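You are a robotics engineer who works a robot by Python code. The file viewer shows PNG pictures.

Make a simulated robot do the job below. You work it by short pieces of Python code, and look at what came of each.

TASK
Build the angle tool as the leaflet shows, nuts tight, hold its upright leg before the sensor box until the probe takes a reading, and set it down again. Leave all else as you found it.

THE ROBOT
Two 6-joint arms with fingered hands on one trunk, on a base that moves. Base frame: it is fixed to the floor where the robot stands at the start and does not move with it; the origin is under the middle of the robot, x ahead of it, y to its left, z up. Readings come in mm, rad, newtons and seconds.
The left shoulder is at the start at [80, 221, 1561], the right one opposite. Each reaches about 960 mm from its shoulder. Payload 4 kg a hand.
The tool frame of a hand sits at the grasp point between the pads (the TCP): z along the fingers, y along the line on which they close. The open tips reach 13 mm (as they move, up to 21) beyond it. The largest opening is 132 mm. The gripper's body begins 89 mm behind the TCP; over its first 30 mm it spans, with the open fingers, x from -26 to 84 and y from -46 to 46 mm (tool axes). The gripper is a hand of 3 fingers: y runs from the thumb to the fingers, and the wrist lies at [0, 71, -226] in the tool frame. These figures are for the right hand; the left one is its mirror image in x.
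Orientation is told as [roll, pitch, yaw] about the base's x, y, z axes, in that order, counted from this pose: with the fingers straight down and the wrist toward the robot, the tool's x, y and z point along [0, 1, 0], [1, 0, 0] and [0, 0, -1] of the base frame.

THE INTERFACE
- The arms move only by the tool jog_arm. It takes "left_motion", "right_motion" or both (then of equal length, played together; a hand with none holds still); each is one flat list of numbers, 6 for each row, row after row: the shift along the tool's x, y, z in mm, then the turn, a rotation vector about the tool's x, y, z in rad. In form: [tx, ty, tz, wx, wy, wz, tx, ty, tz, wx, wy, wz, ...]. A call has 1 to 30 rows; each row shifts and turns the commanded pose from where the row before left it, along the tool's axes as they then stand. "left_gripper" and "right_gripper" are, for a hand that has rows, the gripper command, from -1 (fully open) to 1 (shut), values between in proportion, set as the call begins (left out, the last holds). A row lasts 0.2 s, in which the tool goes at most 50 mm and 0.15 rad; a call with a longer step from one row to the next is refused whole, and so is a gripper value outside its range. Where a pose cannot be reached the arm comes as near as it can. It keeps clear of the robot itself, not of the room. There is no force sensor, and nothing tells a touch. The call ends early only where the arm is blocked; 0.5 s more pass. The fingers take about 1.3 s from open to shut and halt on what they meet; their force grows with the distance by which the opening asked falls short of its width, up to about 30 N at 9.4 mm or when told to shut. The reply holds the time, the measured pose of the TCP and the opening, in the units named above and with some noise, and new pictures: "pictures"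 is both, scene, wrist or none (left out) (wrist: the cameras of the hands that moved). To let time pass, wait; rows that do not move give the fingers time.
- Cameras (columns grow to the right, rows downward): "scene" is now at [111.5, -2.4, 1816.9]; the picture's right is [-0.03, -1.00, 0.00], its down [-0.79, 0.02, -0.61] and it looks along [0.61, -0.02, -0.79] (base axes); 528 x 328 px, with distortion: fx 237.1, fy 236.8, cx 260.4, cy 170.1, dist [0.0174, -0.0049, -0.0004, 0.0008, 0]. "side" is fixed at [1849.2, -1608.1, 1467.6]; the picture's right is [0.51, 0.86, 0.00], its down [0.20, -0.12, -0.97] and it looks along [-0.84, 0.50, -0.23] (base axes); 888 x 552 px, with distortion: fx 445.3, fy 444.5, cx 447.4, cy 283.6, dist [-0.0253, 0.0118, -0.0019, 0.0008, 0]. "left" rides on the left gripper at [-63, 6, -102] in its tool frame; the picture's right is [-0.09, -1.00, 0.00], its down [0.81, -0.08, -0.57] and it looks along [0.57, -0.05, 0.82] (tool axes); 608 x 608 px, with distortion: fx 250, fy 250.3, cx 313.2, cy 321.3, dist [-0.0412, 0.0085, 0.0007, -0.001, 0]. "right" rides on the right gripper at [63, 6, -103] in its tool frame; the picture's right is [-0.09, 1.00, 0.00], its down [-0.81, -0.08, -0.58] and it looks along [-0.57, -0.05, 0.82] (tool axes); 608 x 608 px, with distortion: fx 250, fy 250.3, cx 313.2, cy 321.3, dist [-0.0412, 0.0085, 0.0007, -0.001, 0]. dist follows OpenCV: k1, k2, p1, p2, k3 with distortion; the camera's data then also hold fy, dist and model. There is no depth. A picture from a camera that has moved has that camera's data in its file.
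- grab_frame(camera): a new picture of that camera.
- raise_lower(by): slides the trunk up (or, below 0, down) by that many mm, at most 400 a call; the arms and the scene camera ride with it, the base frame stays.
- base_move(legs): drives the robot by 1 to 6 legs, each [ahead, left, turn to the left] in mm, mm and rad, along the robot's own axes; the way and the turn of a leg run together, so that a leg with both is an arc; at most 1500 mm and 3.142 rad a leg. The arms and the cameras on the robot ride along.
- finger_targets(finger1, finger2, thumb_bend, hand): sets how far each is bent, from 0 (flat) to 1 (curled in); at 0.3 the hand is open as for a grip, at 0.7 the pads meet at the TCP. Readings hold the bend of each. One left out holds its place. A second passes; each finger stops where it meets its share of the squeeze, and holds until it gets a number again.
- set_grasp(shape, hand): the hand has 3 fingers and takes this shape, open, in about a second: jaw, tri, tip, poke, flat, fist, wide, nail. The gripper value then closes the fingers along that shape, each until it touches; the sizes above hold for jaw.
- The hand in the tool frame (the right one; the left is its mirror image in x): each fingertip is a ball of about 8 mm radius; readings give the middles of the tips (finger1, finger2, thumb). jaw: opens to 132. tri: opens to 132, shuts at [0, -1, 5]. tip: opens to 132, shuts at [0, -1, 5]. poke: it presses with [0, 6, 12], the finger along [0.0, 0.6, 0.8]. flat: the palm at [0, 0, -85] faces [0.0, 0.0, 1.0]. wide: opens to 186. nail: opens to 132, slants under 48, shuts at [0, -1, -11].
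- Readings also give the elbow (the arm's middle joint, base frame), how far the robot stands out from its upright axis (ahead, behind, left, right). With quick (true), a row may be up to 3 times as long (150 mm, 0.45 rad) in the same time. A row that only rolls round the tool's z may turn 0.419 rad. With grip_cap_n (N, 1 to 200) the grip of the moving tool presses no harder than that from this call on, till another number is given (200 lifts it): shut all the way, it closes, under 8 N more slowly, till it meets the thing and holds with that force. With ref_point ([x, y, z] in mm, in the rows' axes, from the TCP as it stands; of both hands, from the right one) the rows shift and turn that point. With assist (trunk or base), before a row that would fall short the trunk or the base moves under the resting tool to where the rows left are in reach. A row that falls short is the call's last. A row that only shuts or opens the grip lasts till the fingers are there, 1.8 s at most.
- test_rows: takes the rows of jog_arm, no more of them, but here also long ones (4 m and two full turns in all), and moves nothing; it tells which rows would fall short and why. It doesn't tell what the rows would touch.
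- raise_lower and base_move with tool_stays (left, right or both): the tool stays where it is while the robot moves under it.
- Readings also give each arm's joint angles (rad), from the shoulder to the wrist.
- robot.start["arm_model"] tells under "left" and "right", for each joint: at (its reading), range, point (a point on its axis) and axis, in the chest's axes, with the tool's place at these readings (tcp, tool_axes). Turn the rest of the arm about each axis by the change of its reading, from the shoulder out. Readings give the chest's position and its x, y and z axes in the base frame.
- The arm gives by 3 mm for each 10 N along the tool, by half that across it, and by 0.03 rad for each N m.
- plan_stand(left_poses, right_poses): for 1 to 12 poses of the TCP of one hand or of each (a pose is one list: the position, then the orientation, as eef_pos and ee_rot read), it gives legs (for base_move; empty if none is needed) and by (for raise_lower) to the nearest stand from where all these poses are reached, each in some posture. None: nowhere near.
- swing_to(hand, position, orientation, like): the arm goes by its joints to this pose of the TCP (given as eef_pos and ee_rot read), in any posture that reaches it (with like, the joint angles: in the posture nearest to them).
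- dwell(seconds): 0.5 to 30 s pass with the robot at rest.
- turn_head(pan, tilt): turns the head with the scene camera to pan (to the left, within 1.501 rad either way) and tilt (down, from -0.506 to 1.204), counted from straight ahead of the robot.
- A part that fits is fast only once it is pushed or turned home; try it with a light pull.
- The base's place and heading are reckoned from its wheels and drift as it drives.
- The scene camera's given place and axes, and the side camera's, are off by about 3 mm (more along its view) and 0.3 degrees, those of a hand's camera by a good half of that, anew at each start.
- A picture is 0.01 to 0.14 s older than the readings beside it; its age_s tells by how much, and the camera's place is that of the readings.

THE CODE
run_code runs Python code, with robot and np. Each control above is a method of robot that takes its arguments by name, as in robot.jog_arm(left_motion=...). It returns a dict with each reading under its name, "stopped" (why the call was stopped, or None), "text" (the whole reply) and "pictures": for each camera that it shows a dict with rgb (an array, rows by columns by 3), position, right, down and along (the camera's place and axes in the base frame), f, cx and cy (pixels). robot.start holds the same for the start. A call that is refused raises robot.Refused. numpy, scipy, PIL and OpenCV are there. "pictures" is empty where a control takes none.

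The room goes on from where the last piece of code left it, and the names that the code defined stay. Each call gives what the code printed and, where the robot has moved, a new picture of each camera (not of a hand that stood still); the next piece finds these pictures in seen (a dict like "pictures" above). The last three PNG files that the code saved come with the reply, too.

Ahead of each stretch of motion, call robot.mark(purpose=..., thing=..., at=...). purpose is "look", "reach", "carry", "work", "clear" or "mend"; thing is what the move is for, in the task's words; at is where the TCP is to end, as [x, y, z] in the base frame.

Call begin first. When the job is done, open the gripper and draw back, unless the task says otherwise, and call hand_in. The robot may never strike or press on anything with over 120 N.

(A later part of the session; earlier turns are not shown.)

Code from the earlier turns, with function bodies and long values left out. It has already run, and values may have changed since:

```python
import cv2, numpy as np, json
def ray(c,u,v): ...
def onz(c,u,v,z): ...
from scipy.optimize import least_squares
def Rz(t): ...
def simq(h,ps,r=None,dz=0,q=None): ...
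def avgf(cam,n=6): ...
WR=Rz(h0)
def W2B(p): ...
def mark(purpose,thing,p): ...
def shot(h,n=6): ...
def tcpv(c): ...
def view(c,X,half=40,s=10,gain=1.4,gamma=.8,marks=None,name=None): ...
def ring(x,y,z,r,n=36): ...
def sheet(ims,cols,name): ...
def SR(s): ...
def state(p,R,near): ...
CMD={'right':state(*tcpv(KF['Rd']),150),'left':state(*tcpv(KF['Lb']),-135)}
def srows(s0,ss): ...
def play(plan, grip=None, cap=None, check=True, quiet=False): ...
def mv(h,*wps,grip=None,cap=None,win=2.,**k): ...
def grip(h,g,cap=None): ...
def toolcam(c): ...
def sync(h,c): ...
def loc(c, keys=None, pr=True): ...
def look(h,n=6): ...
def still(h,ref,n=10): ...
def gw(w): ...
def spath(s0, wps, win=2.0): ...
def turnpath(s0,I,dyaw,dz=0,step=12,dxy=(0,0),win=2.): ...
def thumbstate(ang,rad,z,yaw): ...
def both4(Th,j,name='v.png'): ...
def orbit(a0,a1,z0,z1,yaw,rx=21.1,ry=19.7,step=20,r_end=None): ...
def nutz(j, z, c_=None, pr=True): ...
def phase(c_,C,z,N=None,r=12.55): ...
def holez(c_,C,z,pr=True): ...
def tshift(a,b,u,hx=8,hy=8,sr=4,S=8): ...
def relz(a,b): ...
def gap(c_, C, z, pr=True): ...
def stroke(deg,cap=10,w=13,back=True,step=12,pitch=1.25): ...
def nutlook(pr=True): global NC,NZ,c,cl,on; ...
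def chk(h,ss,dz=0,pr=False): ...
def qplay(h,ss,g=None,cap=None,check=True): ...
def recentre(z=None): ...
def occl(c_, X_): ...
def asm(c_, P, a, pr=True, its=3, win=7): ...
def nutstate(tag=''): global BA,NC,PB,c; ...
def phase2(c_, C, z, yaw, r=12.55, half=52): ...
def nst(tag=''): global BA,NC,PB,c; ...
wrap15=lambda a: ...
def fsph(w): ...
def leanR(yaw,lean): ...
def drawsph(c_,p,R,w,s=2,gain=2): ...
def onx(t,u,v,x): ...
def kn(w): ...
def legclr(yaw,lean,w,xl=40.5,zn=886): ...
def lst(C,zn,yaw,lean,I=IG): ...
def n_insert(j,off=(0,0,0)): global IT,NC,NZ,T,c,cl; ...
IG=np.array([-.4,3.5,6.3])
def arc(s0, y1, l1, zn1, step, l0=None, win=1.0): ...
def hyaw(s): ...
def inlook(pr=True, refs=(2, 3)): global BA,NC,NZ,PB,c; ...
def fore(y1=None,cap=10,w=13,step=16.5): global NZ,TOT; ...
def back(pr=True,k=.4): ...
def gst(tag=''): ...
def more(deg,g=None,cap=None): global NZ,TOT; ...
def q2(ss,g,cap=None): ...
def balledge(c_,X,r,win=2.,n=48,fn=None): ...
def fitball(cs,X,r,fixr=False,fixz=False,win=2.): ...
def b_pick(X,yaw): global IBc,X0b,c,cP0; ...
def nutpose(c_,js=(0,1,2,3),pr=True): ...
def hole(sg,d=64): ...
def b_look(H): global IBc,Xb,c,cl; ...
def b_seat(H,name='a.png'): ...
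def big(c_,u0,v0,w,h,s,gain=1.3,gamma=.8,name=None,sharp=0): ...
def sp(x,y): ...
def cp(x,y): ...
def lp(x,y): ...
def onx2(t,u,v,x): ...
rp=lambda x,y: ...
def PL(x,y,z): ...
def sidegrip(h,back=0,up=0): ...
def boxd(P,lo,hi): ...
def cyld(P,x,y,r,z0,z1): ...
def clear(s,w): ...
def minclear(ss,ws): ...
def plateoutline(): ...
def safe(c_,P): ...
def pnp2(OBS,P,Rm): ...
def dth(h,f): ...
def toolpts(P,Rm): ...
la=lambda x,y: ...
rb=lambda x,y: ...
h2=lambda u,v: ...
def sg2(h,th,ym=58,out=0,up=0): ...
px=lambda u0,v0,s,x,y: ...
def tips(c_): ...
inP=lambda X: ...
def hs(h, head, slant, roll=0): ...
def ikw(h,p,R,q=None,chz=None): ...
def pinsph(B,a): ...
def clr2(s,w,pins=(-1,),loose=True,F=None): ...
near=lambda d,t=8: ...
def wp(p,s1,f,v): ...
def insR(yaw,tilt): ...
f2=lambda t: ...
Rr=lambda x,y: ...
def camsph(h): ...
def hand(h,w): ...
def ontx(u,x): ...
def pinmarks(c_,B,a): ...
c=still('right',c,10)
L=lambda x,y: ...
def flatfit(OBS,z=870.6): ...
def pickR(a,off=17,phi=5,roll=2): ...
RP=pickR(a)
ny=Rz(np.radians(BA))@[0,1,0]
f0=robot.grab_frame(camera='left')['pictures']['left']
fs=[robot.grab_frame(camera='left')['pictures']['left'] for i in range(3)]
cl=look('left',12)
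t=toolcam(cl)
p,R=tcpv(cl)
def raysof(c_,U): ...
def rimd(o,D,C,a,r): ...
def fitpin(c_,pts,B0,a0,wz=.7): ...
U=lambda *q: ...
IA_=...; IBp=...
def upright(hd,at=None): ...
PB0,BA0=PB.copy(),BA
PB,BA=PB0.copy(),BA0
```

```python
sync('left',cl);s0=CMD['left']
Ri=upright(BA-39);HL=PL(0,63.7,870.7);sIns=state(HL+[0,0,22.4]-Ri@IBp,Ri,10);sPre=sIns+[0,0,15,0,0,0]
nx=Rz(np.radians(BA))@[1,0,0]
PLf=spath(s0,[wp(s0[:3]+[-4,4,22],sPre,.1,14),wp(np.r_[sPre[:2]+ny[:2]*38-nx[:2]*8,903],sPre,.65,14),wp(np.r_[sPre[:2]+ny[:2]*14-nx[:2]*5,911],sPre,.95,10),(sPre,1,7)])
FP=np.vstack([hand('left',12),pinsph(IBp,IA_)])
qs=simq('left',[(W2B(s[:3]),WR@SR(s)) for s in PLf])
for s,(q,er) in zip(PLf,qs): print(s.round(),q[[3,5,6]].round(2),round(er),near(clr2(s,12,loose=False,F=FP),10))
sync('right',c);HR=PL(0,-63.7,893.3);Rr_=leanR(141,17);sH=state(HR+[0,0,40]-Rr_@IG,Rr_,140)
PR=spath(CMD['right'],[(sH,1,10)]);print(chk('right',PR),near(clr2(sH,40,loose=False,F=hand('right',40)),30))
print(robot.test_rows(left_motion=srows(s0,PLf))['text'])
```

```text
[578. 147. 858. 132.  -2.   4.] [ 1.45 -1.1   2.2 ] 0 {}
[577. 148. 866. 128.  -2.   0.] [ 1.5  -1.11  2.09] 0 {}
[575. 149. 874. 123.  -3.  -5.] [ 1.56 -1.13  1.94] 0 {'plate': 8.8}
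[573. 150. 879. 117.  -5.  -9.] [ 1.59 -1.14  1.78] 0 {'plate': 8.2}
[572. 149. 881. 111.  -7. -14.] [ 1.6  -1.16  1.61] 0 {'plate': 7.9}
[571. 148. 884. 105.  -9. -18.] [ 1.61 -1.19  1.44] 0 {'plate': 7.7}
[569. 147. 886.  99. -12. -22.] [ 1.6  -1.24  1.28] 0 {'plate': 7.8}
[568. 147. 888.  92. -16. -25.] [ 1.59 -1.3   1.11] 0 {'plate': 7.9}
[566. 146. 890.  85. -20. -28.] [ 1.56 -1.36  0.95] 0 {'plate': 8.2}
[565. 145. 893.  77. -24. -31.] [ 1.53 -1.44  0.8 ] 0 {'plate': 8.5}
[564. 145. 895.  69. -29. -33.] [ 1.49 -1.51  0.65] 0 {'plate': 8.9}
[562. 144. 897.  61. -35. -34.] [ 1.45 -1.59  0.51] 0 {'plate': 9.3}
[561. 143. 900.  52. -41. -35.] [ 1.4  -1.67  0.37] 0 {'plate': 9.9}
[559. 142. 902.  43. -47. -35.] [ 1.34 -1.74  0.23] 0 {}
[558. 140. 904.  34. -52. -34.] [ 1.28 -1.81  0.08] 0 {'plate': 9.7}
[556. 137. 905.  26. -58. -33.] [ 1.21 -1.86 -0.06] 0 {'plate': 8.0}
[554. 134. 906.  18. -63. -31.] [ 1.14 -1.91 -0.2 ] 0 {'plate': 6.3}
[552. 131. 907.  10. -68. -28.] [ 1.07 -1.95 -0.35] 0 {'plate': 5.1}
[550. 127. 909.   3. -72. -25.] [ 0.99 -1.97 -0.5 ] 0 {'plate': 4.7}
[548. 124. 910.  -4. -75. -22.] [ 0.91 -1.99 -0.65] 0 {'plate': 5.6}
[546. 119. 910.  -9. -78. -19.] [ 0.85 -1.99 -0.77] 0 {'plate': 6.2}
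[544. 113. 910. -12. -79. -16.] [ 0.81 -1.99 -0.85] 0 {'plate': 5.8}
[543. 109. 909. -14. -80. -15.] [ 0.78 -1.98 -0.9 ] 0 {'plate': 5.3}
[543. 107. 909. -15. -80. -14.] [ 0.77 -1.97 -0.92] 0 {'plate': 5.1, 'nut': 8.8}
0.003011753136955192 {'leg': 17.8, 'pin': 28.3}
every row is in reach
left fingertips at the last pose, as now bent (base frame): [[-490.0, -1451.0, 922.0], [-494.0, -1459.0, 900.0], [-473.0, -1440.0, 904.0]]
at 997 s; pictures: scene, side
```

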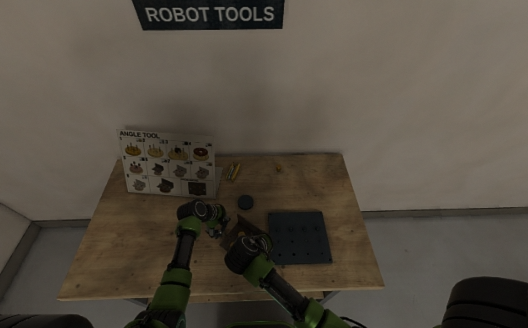

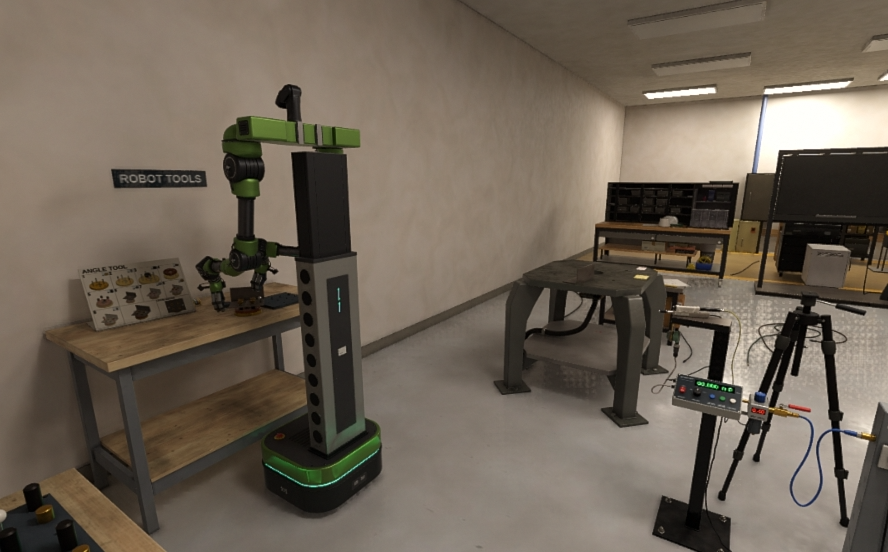

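```python
mark('mend','ball pin',sPre[:3])
play({'left':PLf,'right':PR},{'right':gw(32)})
cl=look('left',10);c=look('right',10);p,R=tcpv(cl);Bw=p+R@IBp;aw=R@IA_;print('ball',inP(Bw),'axis',aw.round(3),'tip',inP(Bw+aw*32.2))
hm=(ring(*HL,3.4),(255,0,255))
view(cl,Bw+aw*22,half=36,s=15,gain=2.4,marks=pinmarks(cl,Bw,aw)+[hm],name='l.png');view(c,Bw+aw*20,half=28,s=20,gain=2.4,marks=pinmarks(c,Bw,aw)+[hm],name='r.png');
```

```text
left t 1002.7 cmd [542.56 106.94 908.95 -15.11 -80.18 -14.3 ] read-cmd [ 0.96  2.76  0.05  0.2  -0.22 -0.02] w 10.6 tips [[-12.1, 10.1, 4.0], [12.5, 13.3, 5.9], [0.1, -13.2, 4.2]]
right t 1002.7 cmd [472.83  -4.94 939.21 142.25  13.37 -10.6 ] read-cmd [ 1.29  0.86  0.39 -0.14 -0.35  0.09] w 32.5 tips [[11.6, 23.4, 5.1], [-11.9, 23.8, 5.2], [-0.3, -25.4, 4.3]]
loc n 72 err [0.08 0.12] sd [0.33 0.17 0.13 0.91 1.41 0.72]
vis left [541.63 109.4  906.58] [-80.2  -16.99  11.66] d [-2.78 -0.82 -2.88  1.05  1.03 -0.57]
loc n 159 err [0.06 0.12] sd [0.13 0.19 0.15 0.65 0.5  0.3 ]
vis right [472.87  -4.26 938.69] [-16.66   0.22 140.85] d [ 1.16  0.2  -1.41  0.74 -0.74  0.71]
ball [ -2.21  65.13 905.72] axis [-0.01 -0.   -1.  ] tip [ -2.26  64.94 873.53]
at 1003 s; pictures: scene, right, left, side, l.png, r.png
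```

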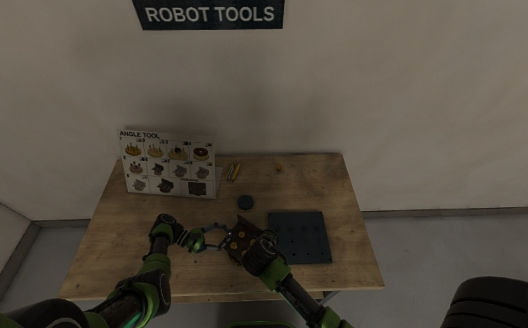

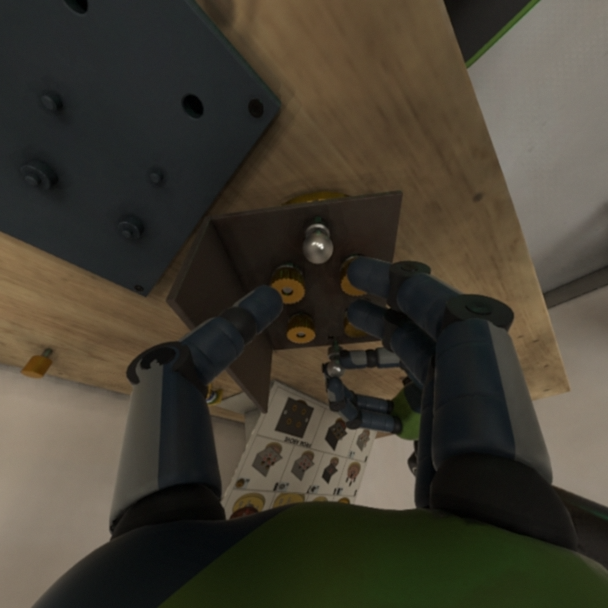

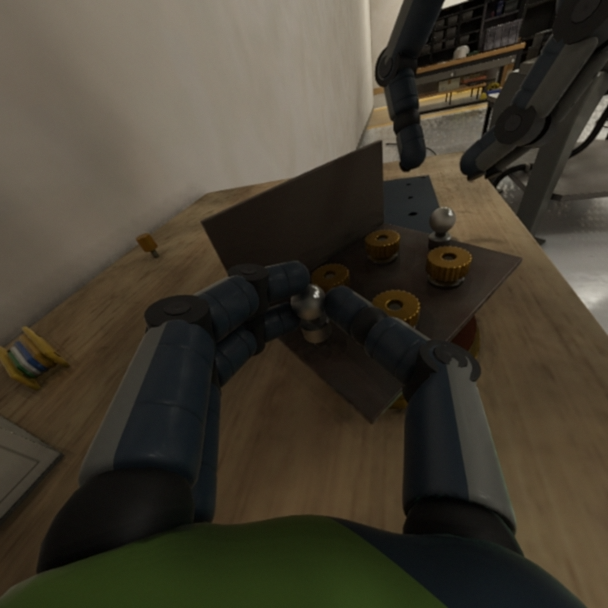

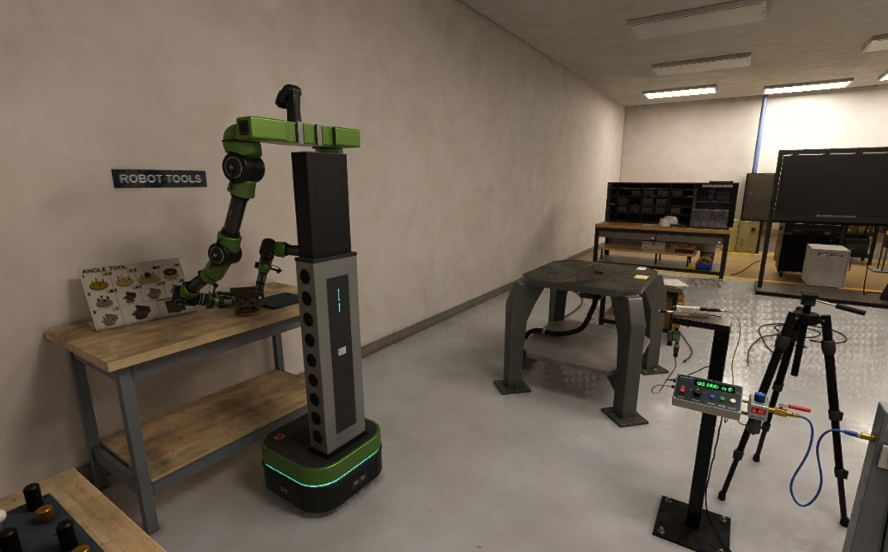

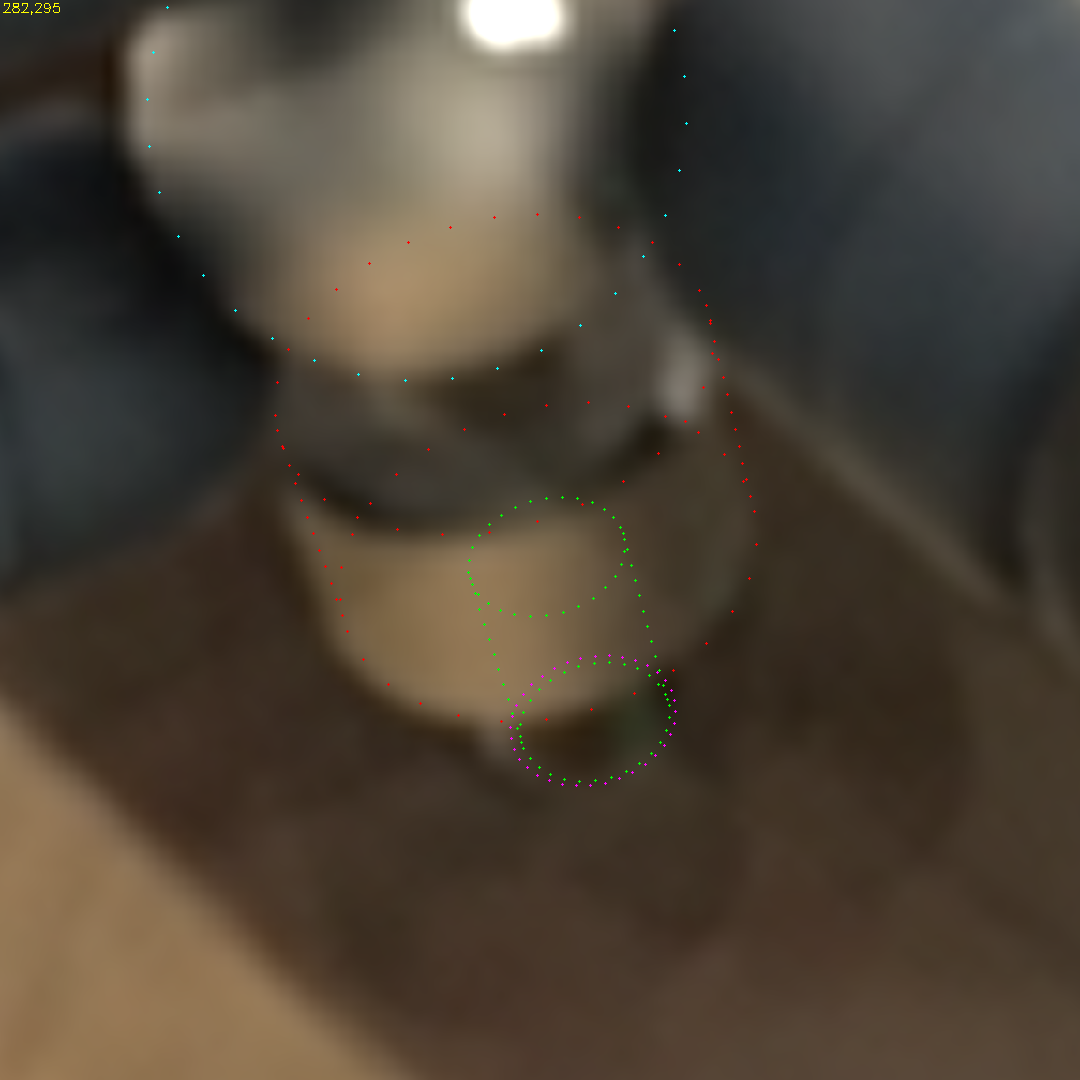

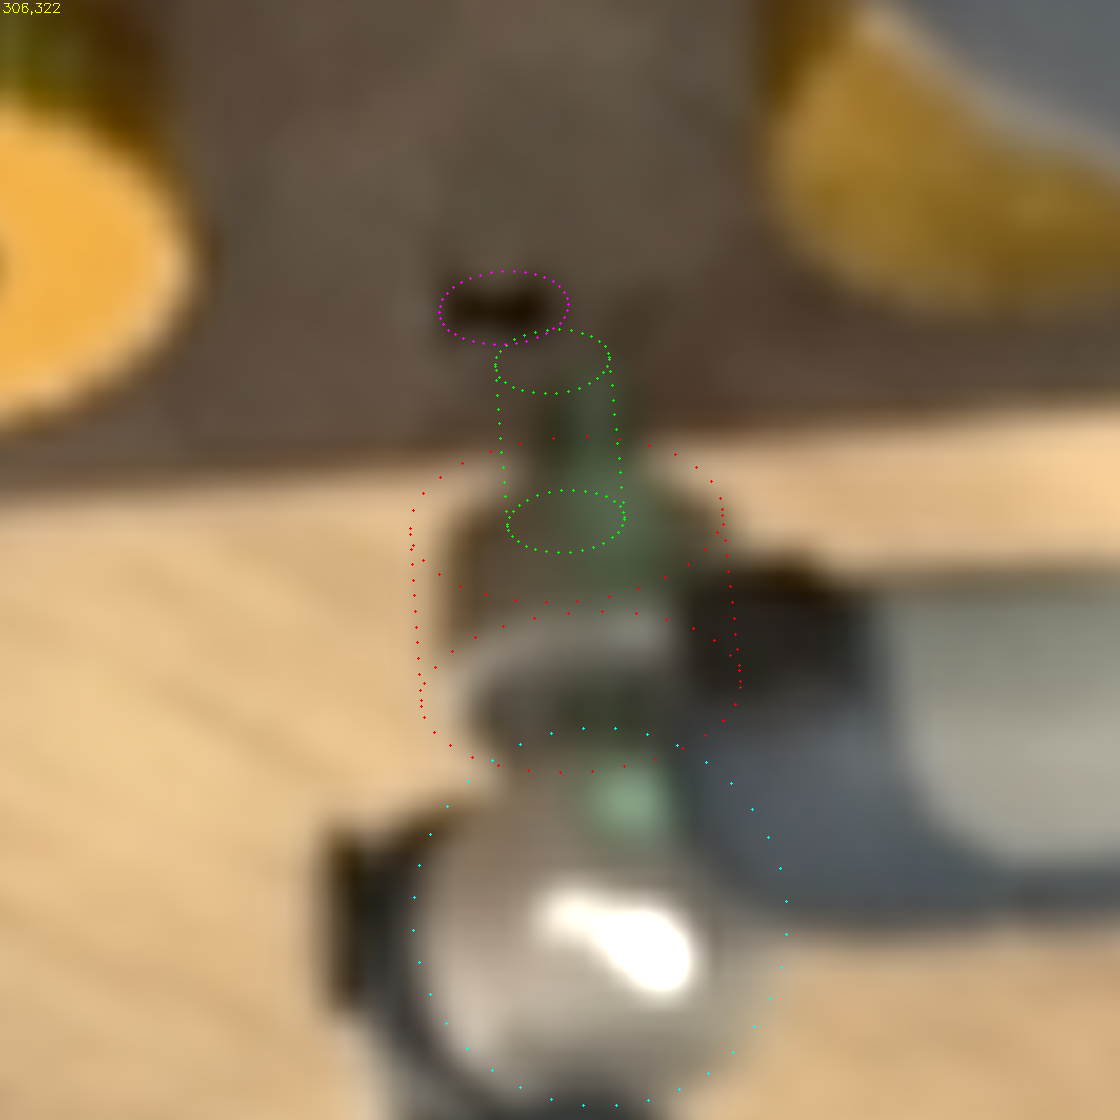

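```python
mv('left',dict(d=nx*4.0-ny*2.4+[0,0,.3],v=3),win=1.)
def ilook(n=14):
    global c,cl,Bw,aw
    cl=loc(shot('left',n),pr=False);c=still('right',c,n);p,R=tcpv(cl);Bw=p+R@IBp;aw=R@IA_;print('ball',inP(Bw),'axis',aw.round(3),'tip',inP(Bw+aw*32.2))
    hm=(ring(*HL,3.4),(255,0,255))
    sheet([view(cl,Bw+aw*24,half=26,s=15,gain=3,marks=m_) for m_ in([],pinmarks(cl,Bw,aw)+[hm])]+[view(c,Bw+aw*22,half=26,s=15,gain=2.4,marks=m_) for m_ in([],pinmarks(c,Bw,aw)+[hm])],2,'l.png')
ilook()
```

```text
left t 1003.7 cmd [544.35 102.63 909.25 -15.11 -80.18 -14.3 ] read-cmd [ 1.1   1.82  0.05  0.21 -0.17 -0.04] w 10.6 tips [[-12.1, 10.1, 4.0], [12.5, 13.3, 5.9], [0.1, -13.2, 4.2]]
ball [  1.49  62.23 906.03] axis [-0. -0. -1.] tip [  1.48  62.06 873.83]
at 1004 s; pictures: scene, left, side, l.png
```

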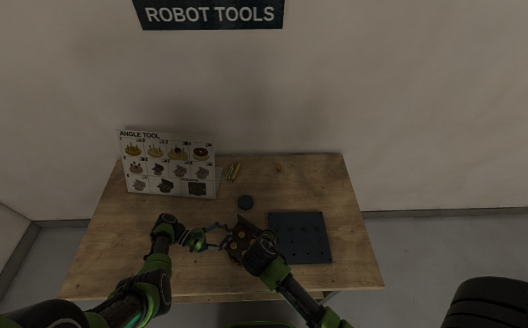

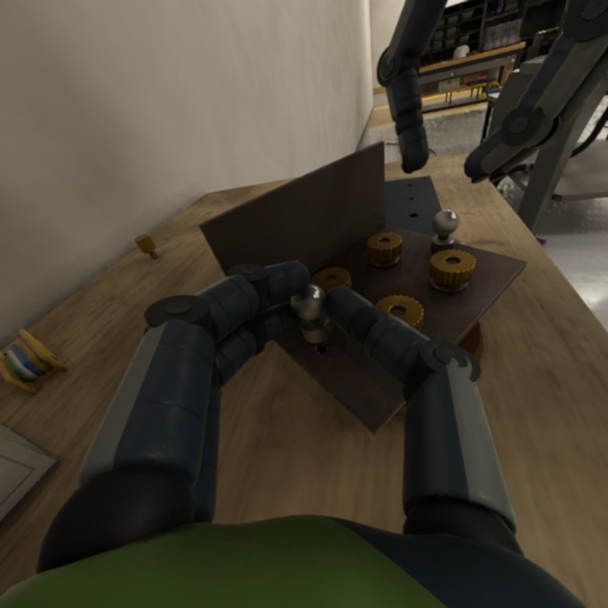

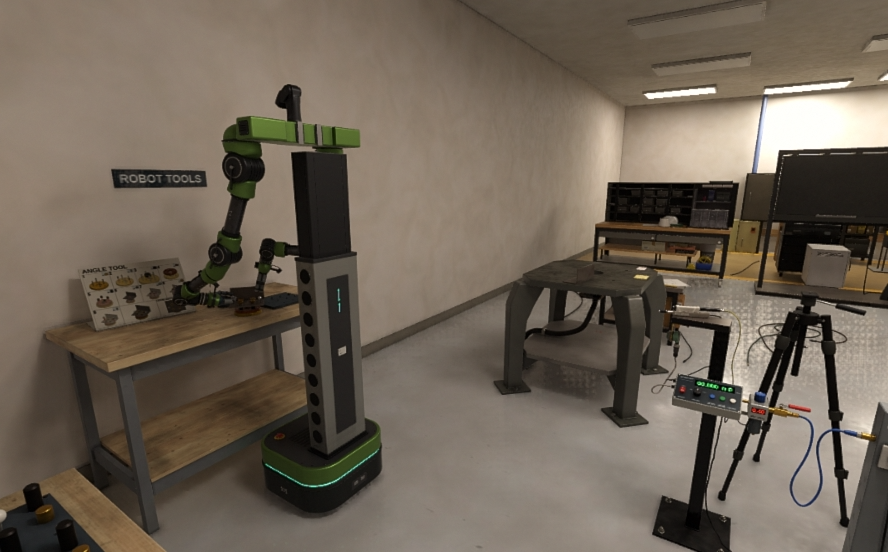

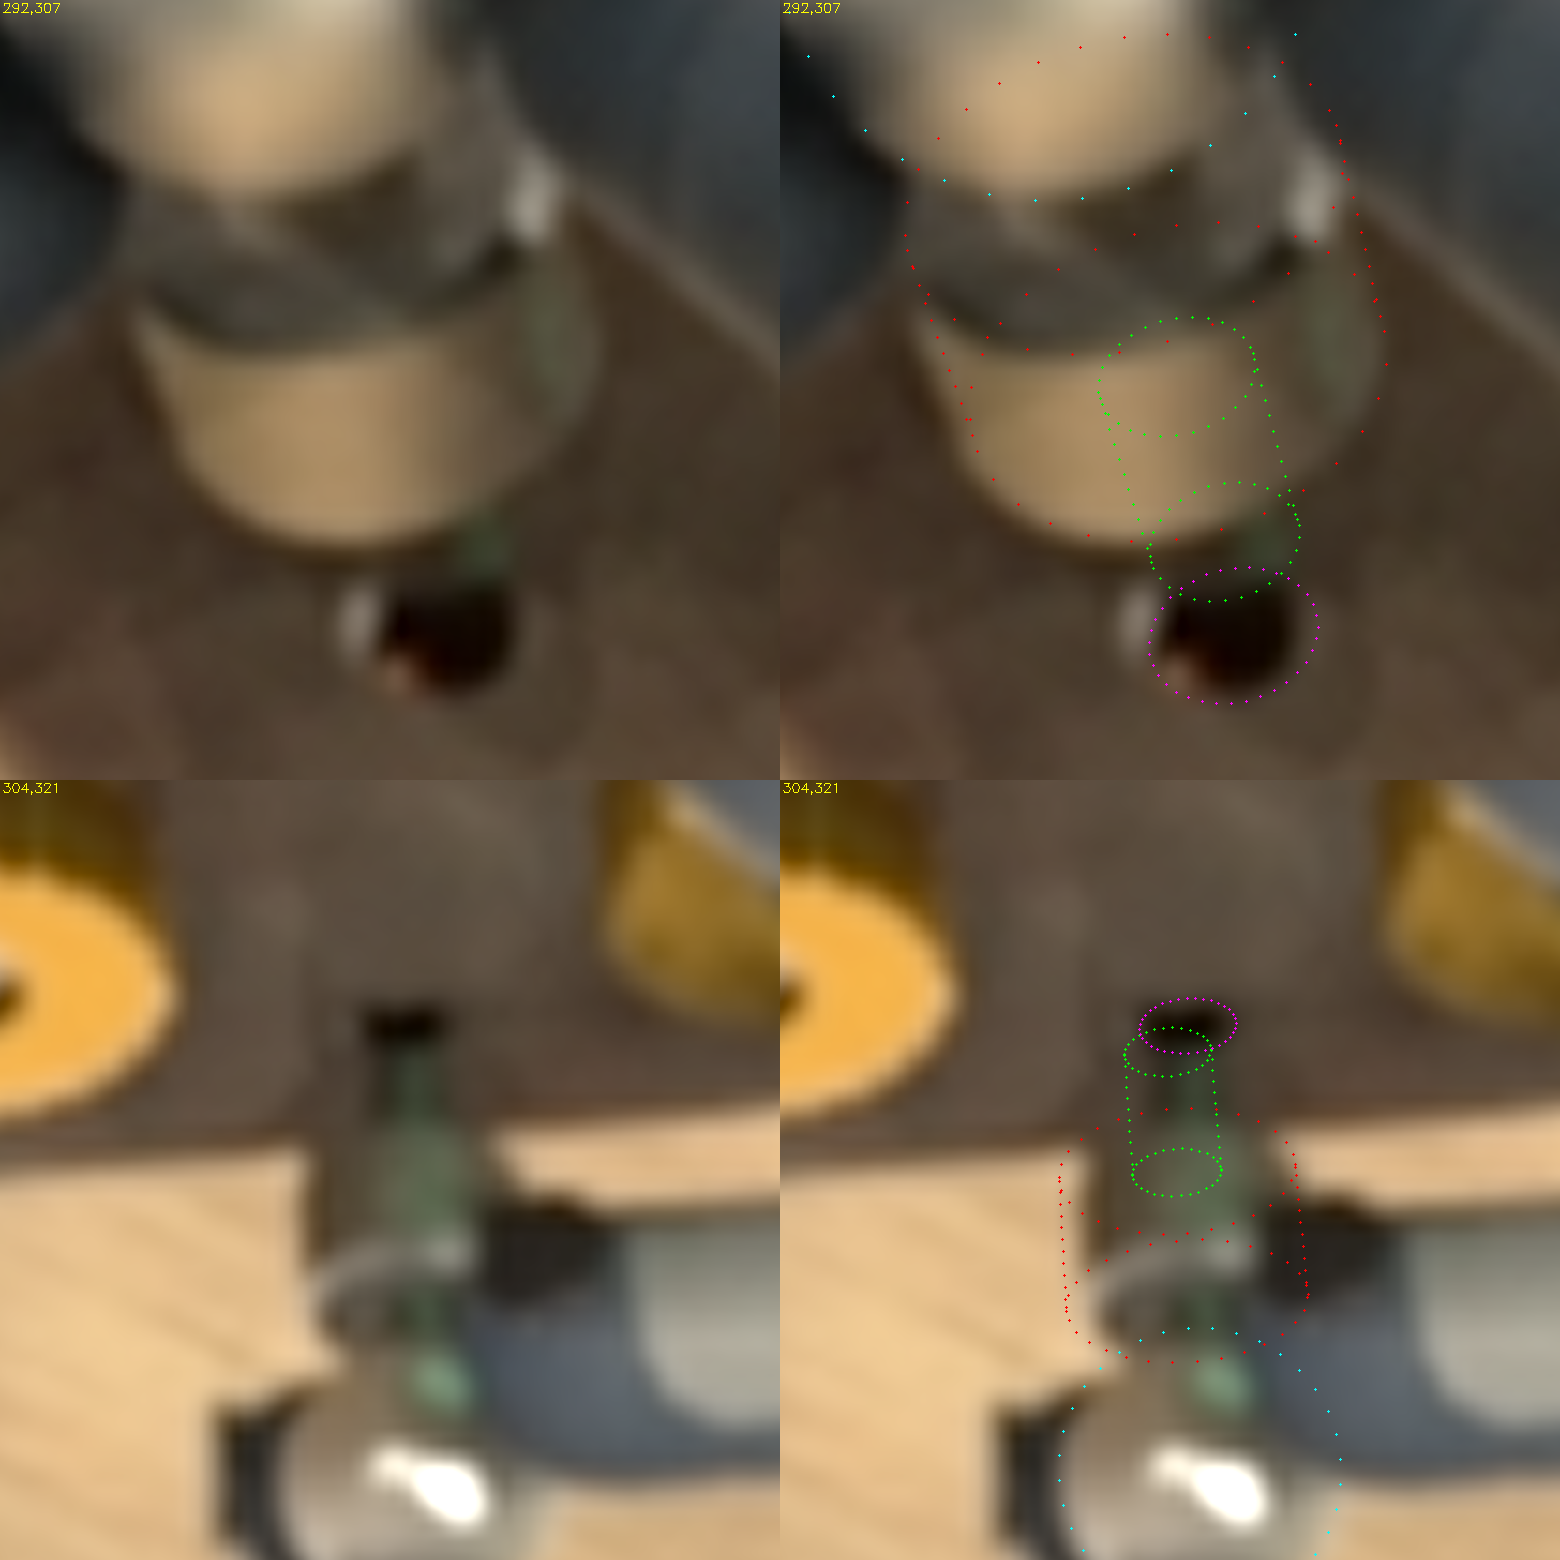

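```python
mv('left',dict(d=-nx*.3+ny*1.2+[0,0,-1],v=2),dict(d=[0,0,-7],v=2),win=1.)
ilook(10)
```

```text
left t 1005.6 cmd [544.82 103.77 901.25 -15.11 -80.18 -14.3 ] read-cmd [ 1.06  2.94  0.05  0.2  -0.22 -0.02] w 6.9 tips [[-11.7, 8.4, 4.3], [11.7, 9.0, 5.6], [-0.8, -11.1, 2.9]]
ball [  1.54  64.23 898.47] axis [-0.01 -0.   -1.  ] tip [  1.49  64.02 866.27]
at 1006 s; pictures: scene, left, side, l.png
```

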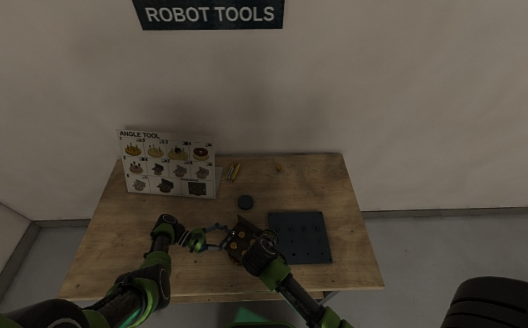

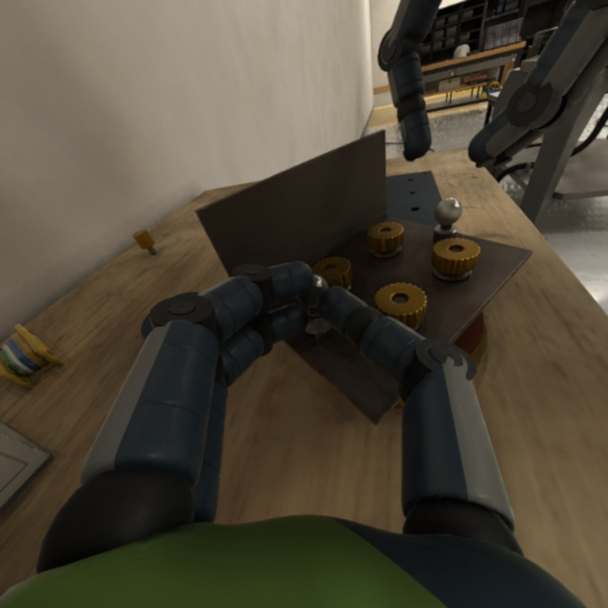

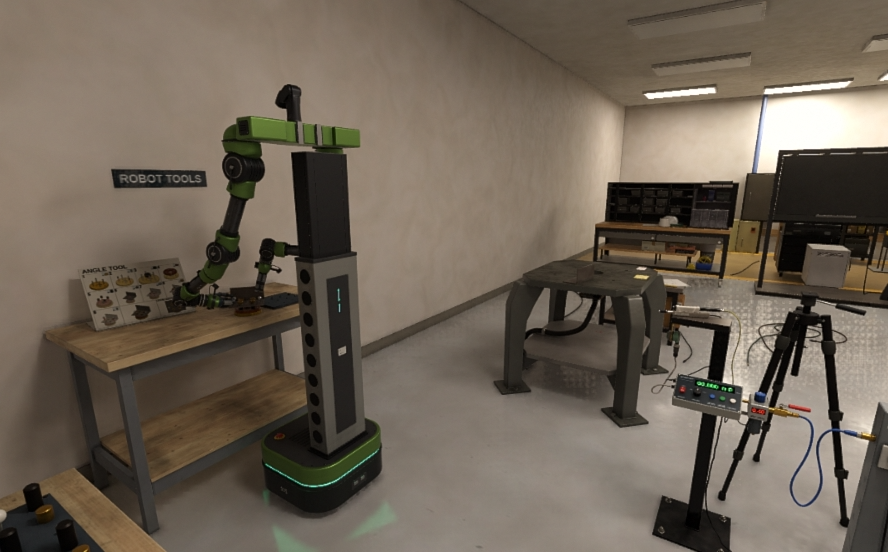

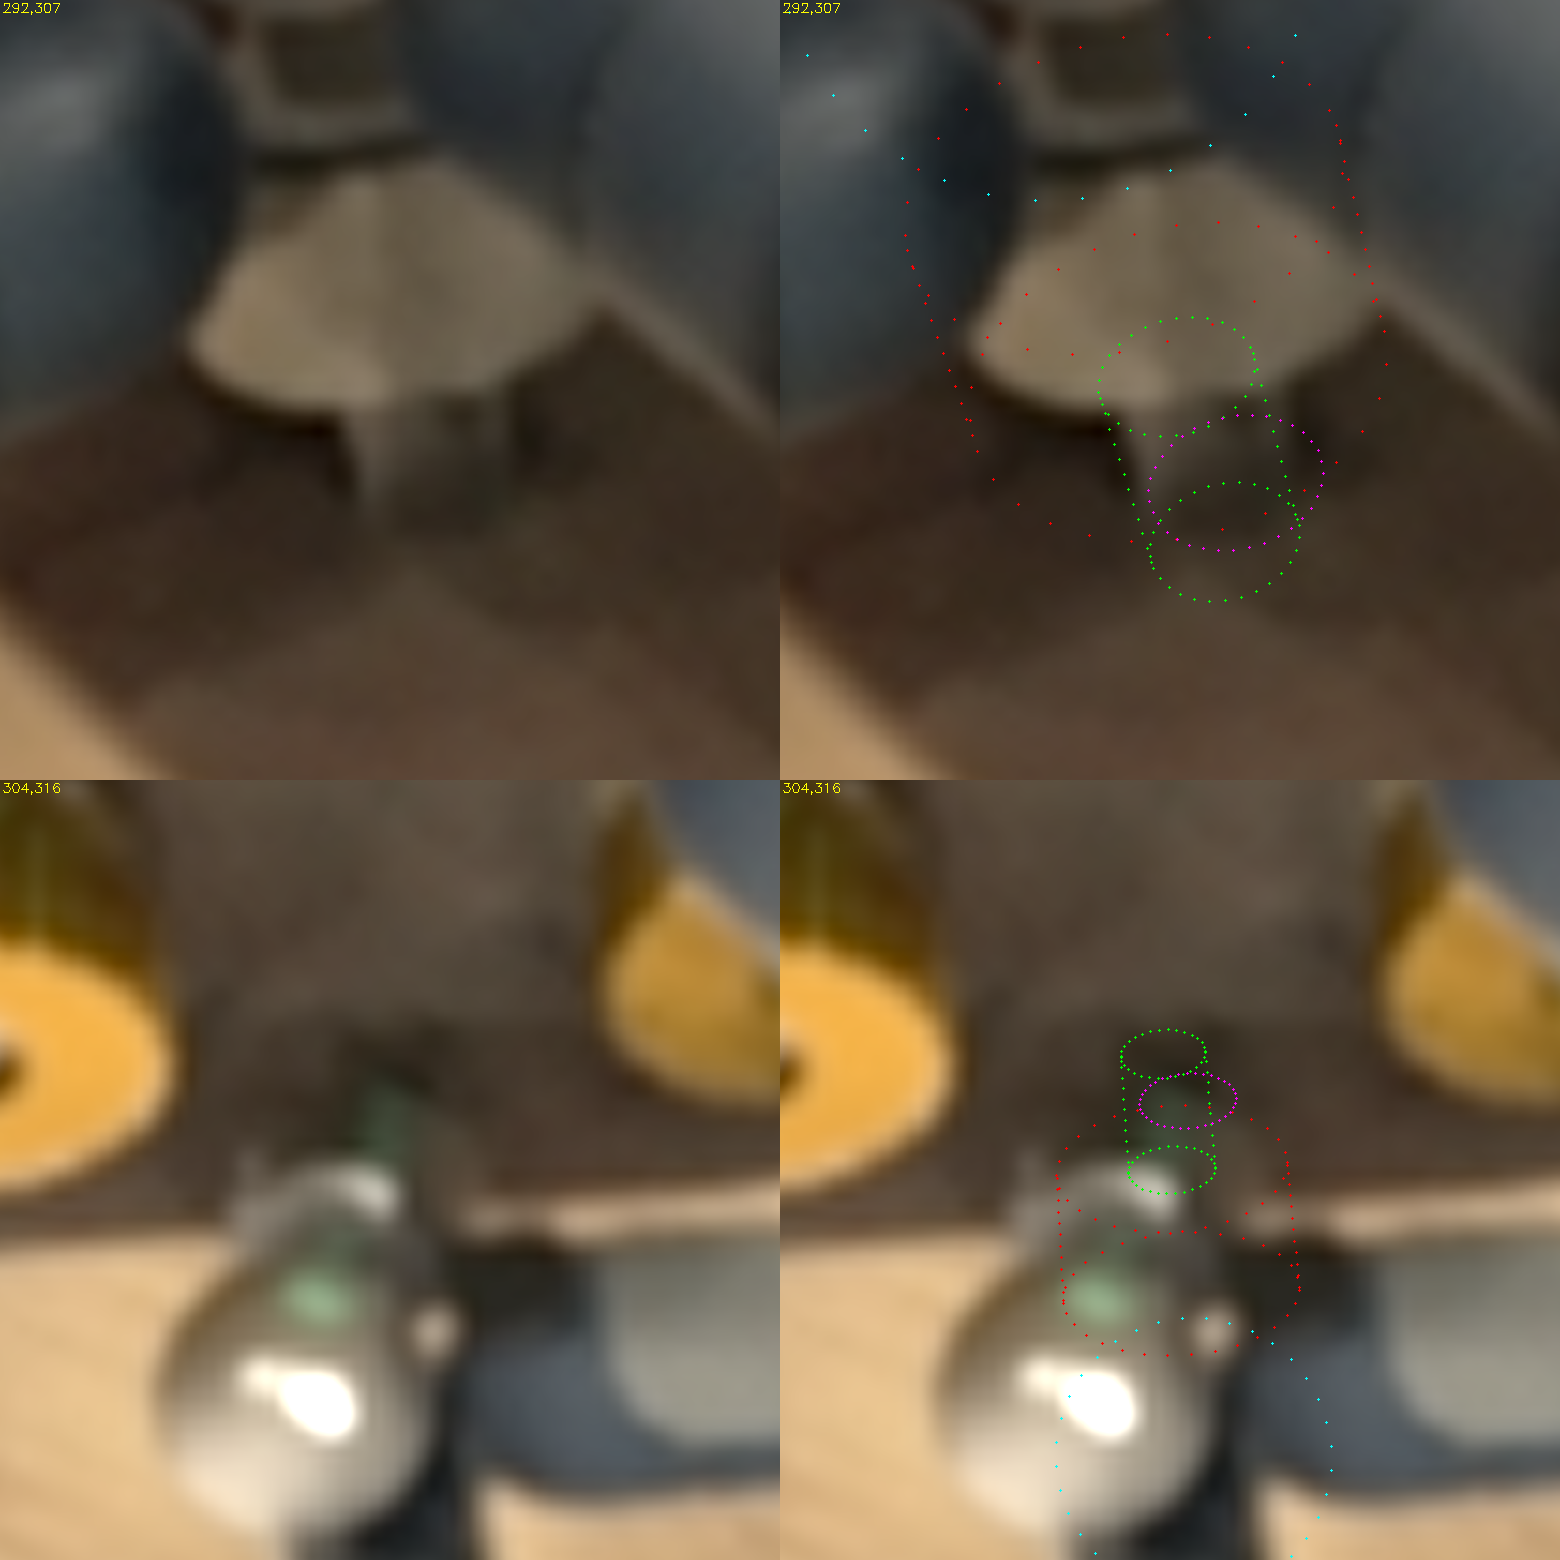

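```python
c0,cl0=c,cl;cl=still('left',cl,12);c=still('right',c,12)
print(np.abs(c['f32']-c0['f32'])[330:370,310:340].mean(),np.abs(cl['f32']-cl0['f32'])[280:345,300:335].mean())
big(cl,285,260,70,95,15,gain=3,name='l.png');big(c,300,320,60,70,20,gain=2.4,name='r.png')
bb=fitball([c],onz(c,*px(304,316,15,297,1400-780),901),9.05,fixr=True,fixz=True);print(inP(bb),bb)
sc=avgf('scene',10);big(sc,210,218,45,35,28,gain=2,name='s.png');
```

```text
0.7780694 0.8218413
[  7.83  50.15 901.  ] [545.52  85.85 901.     9.05   0.22]
at 1006 s; pictures: l.png, r.png, s.png
```

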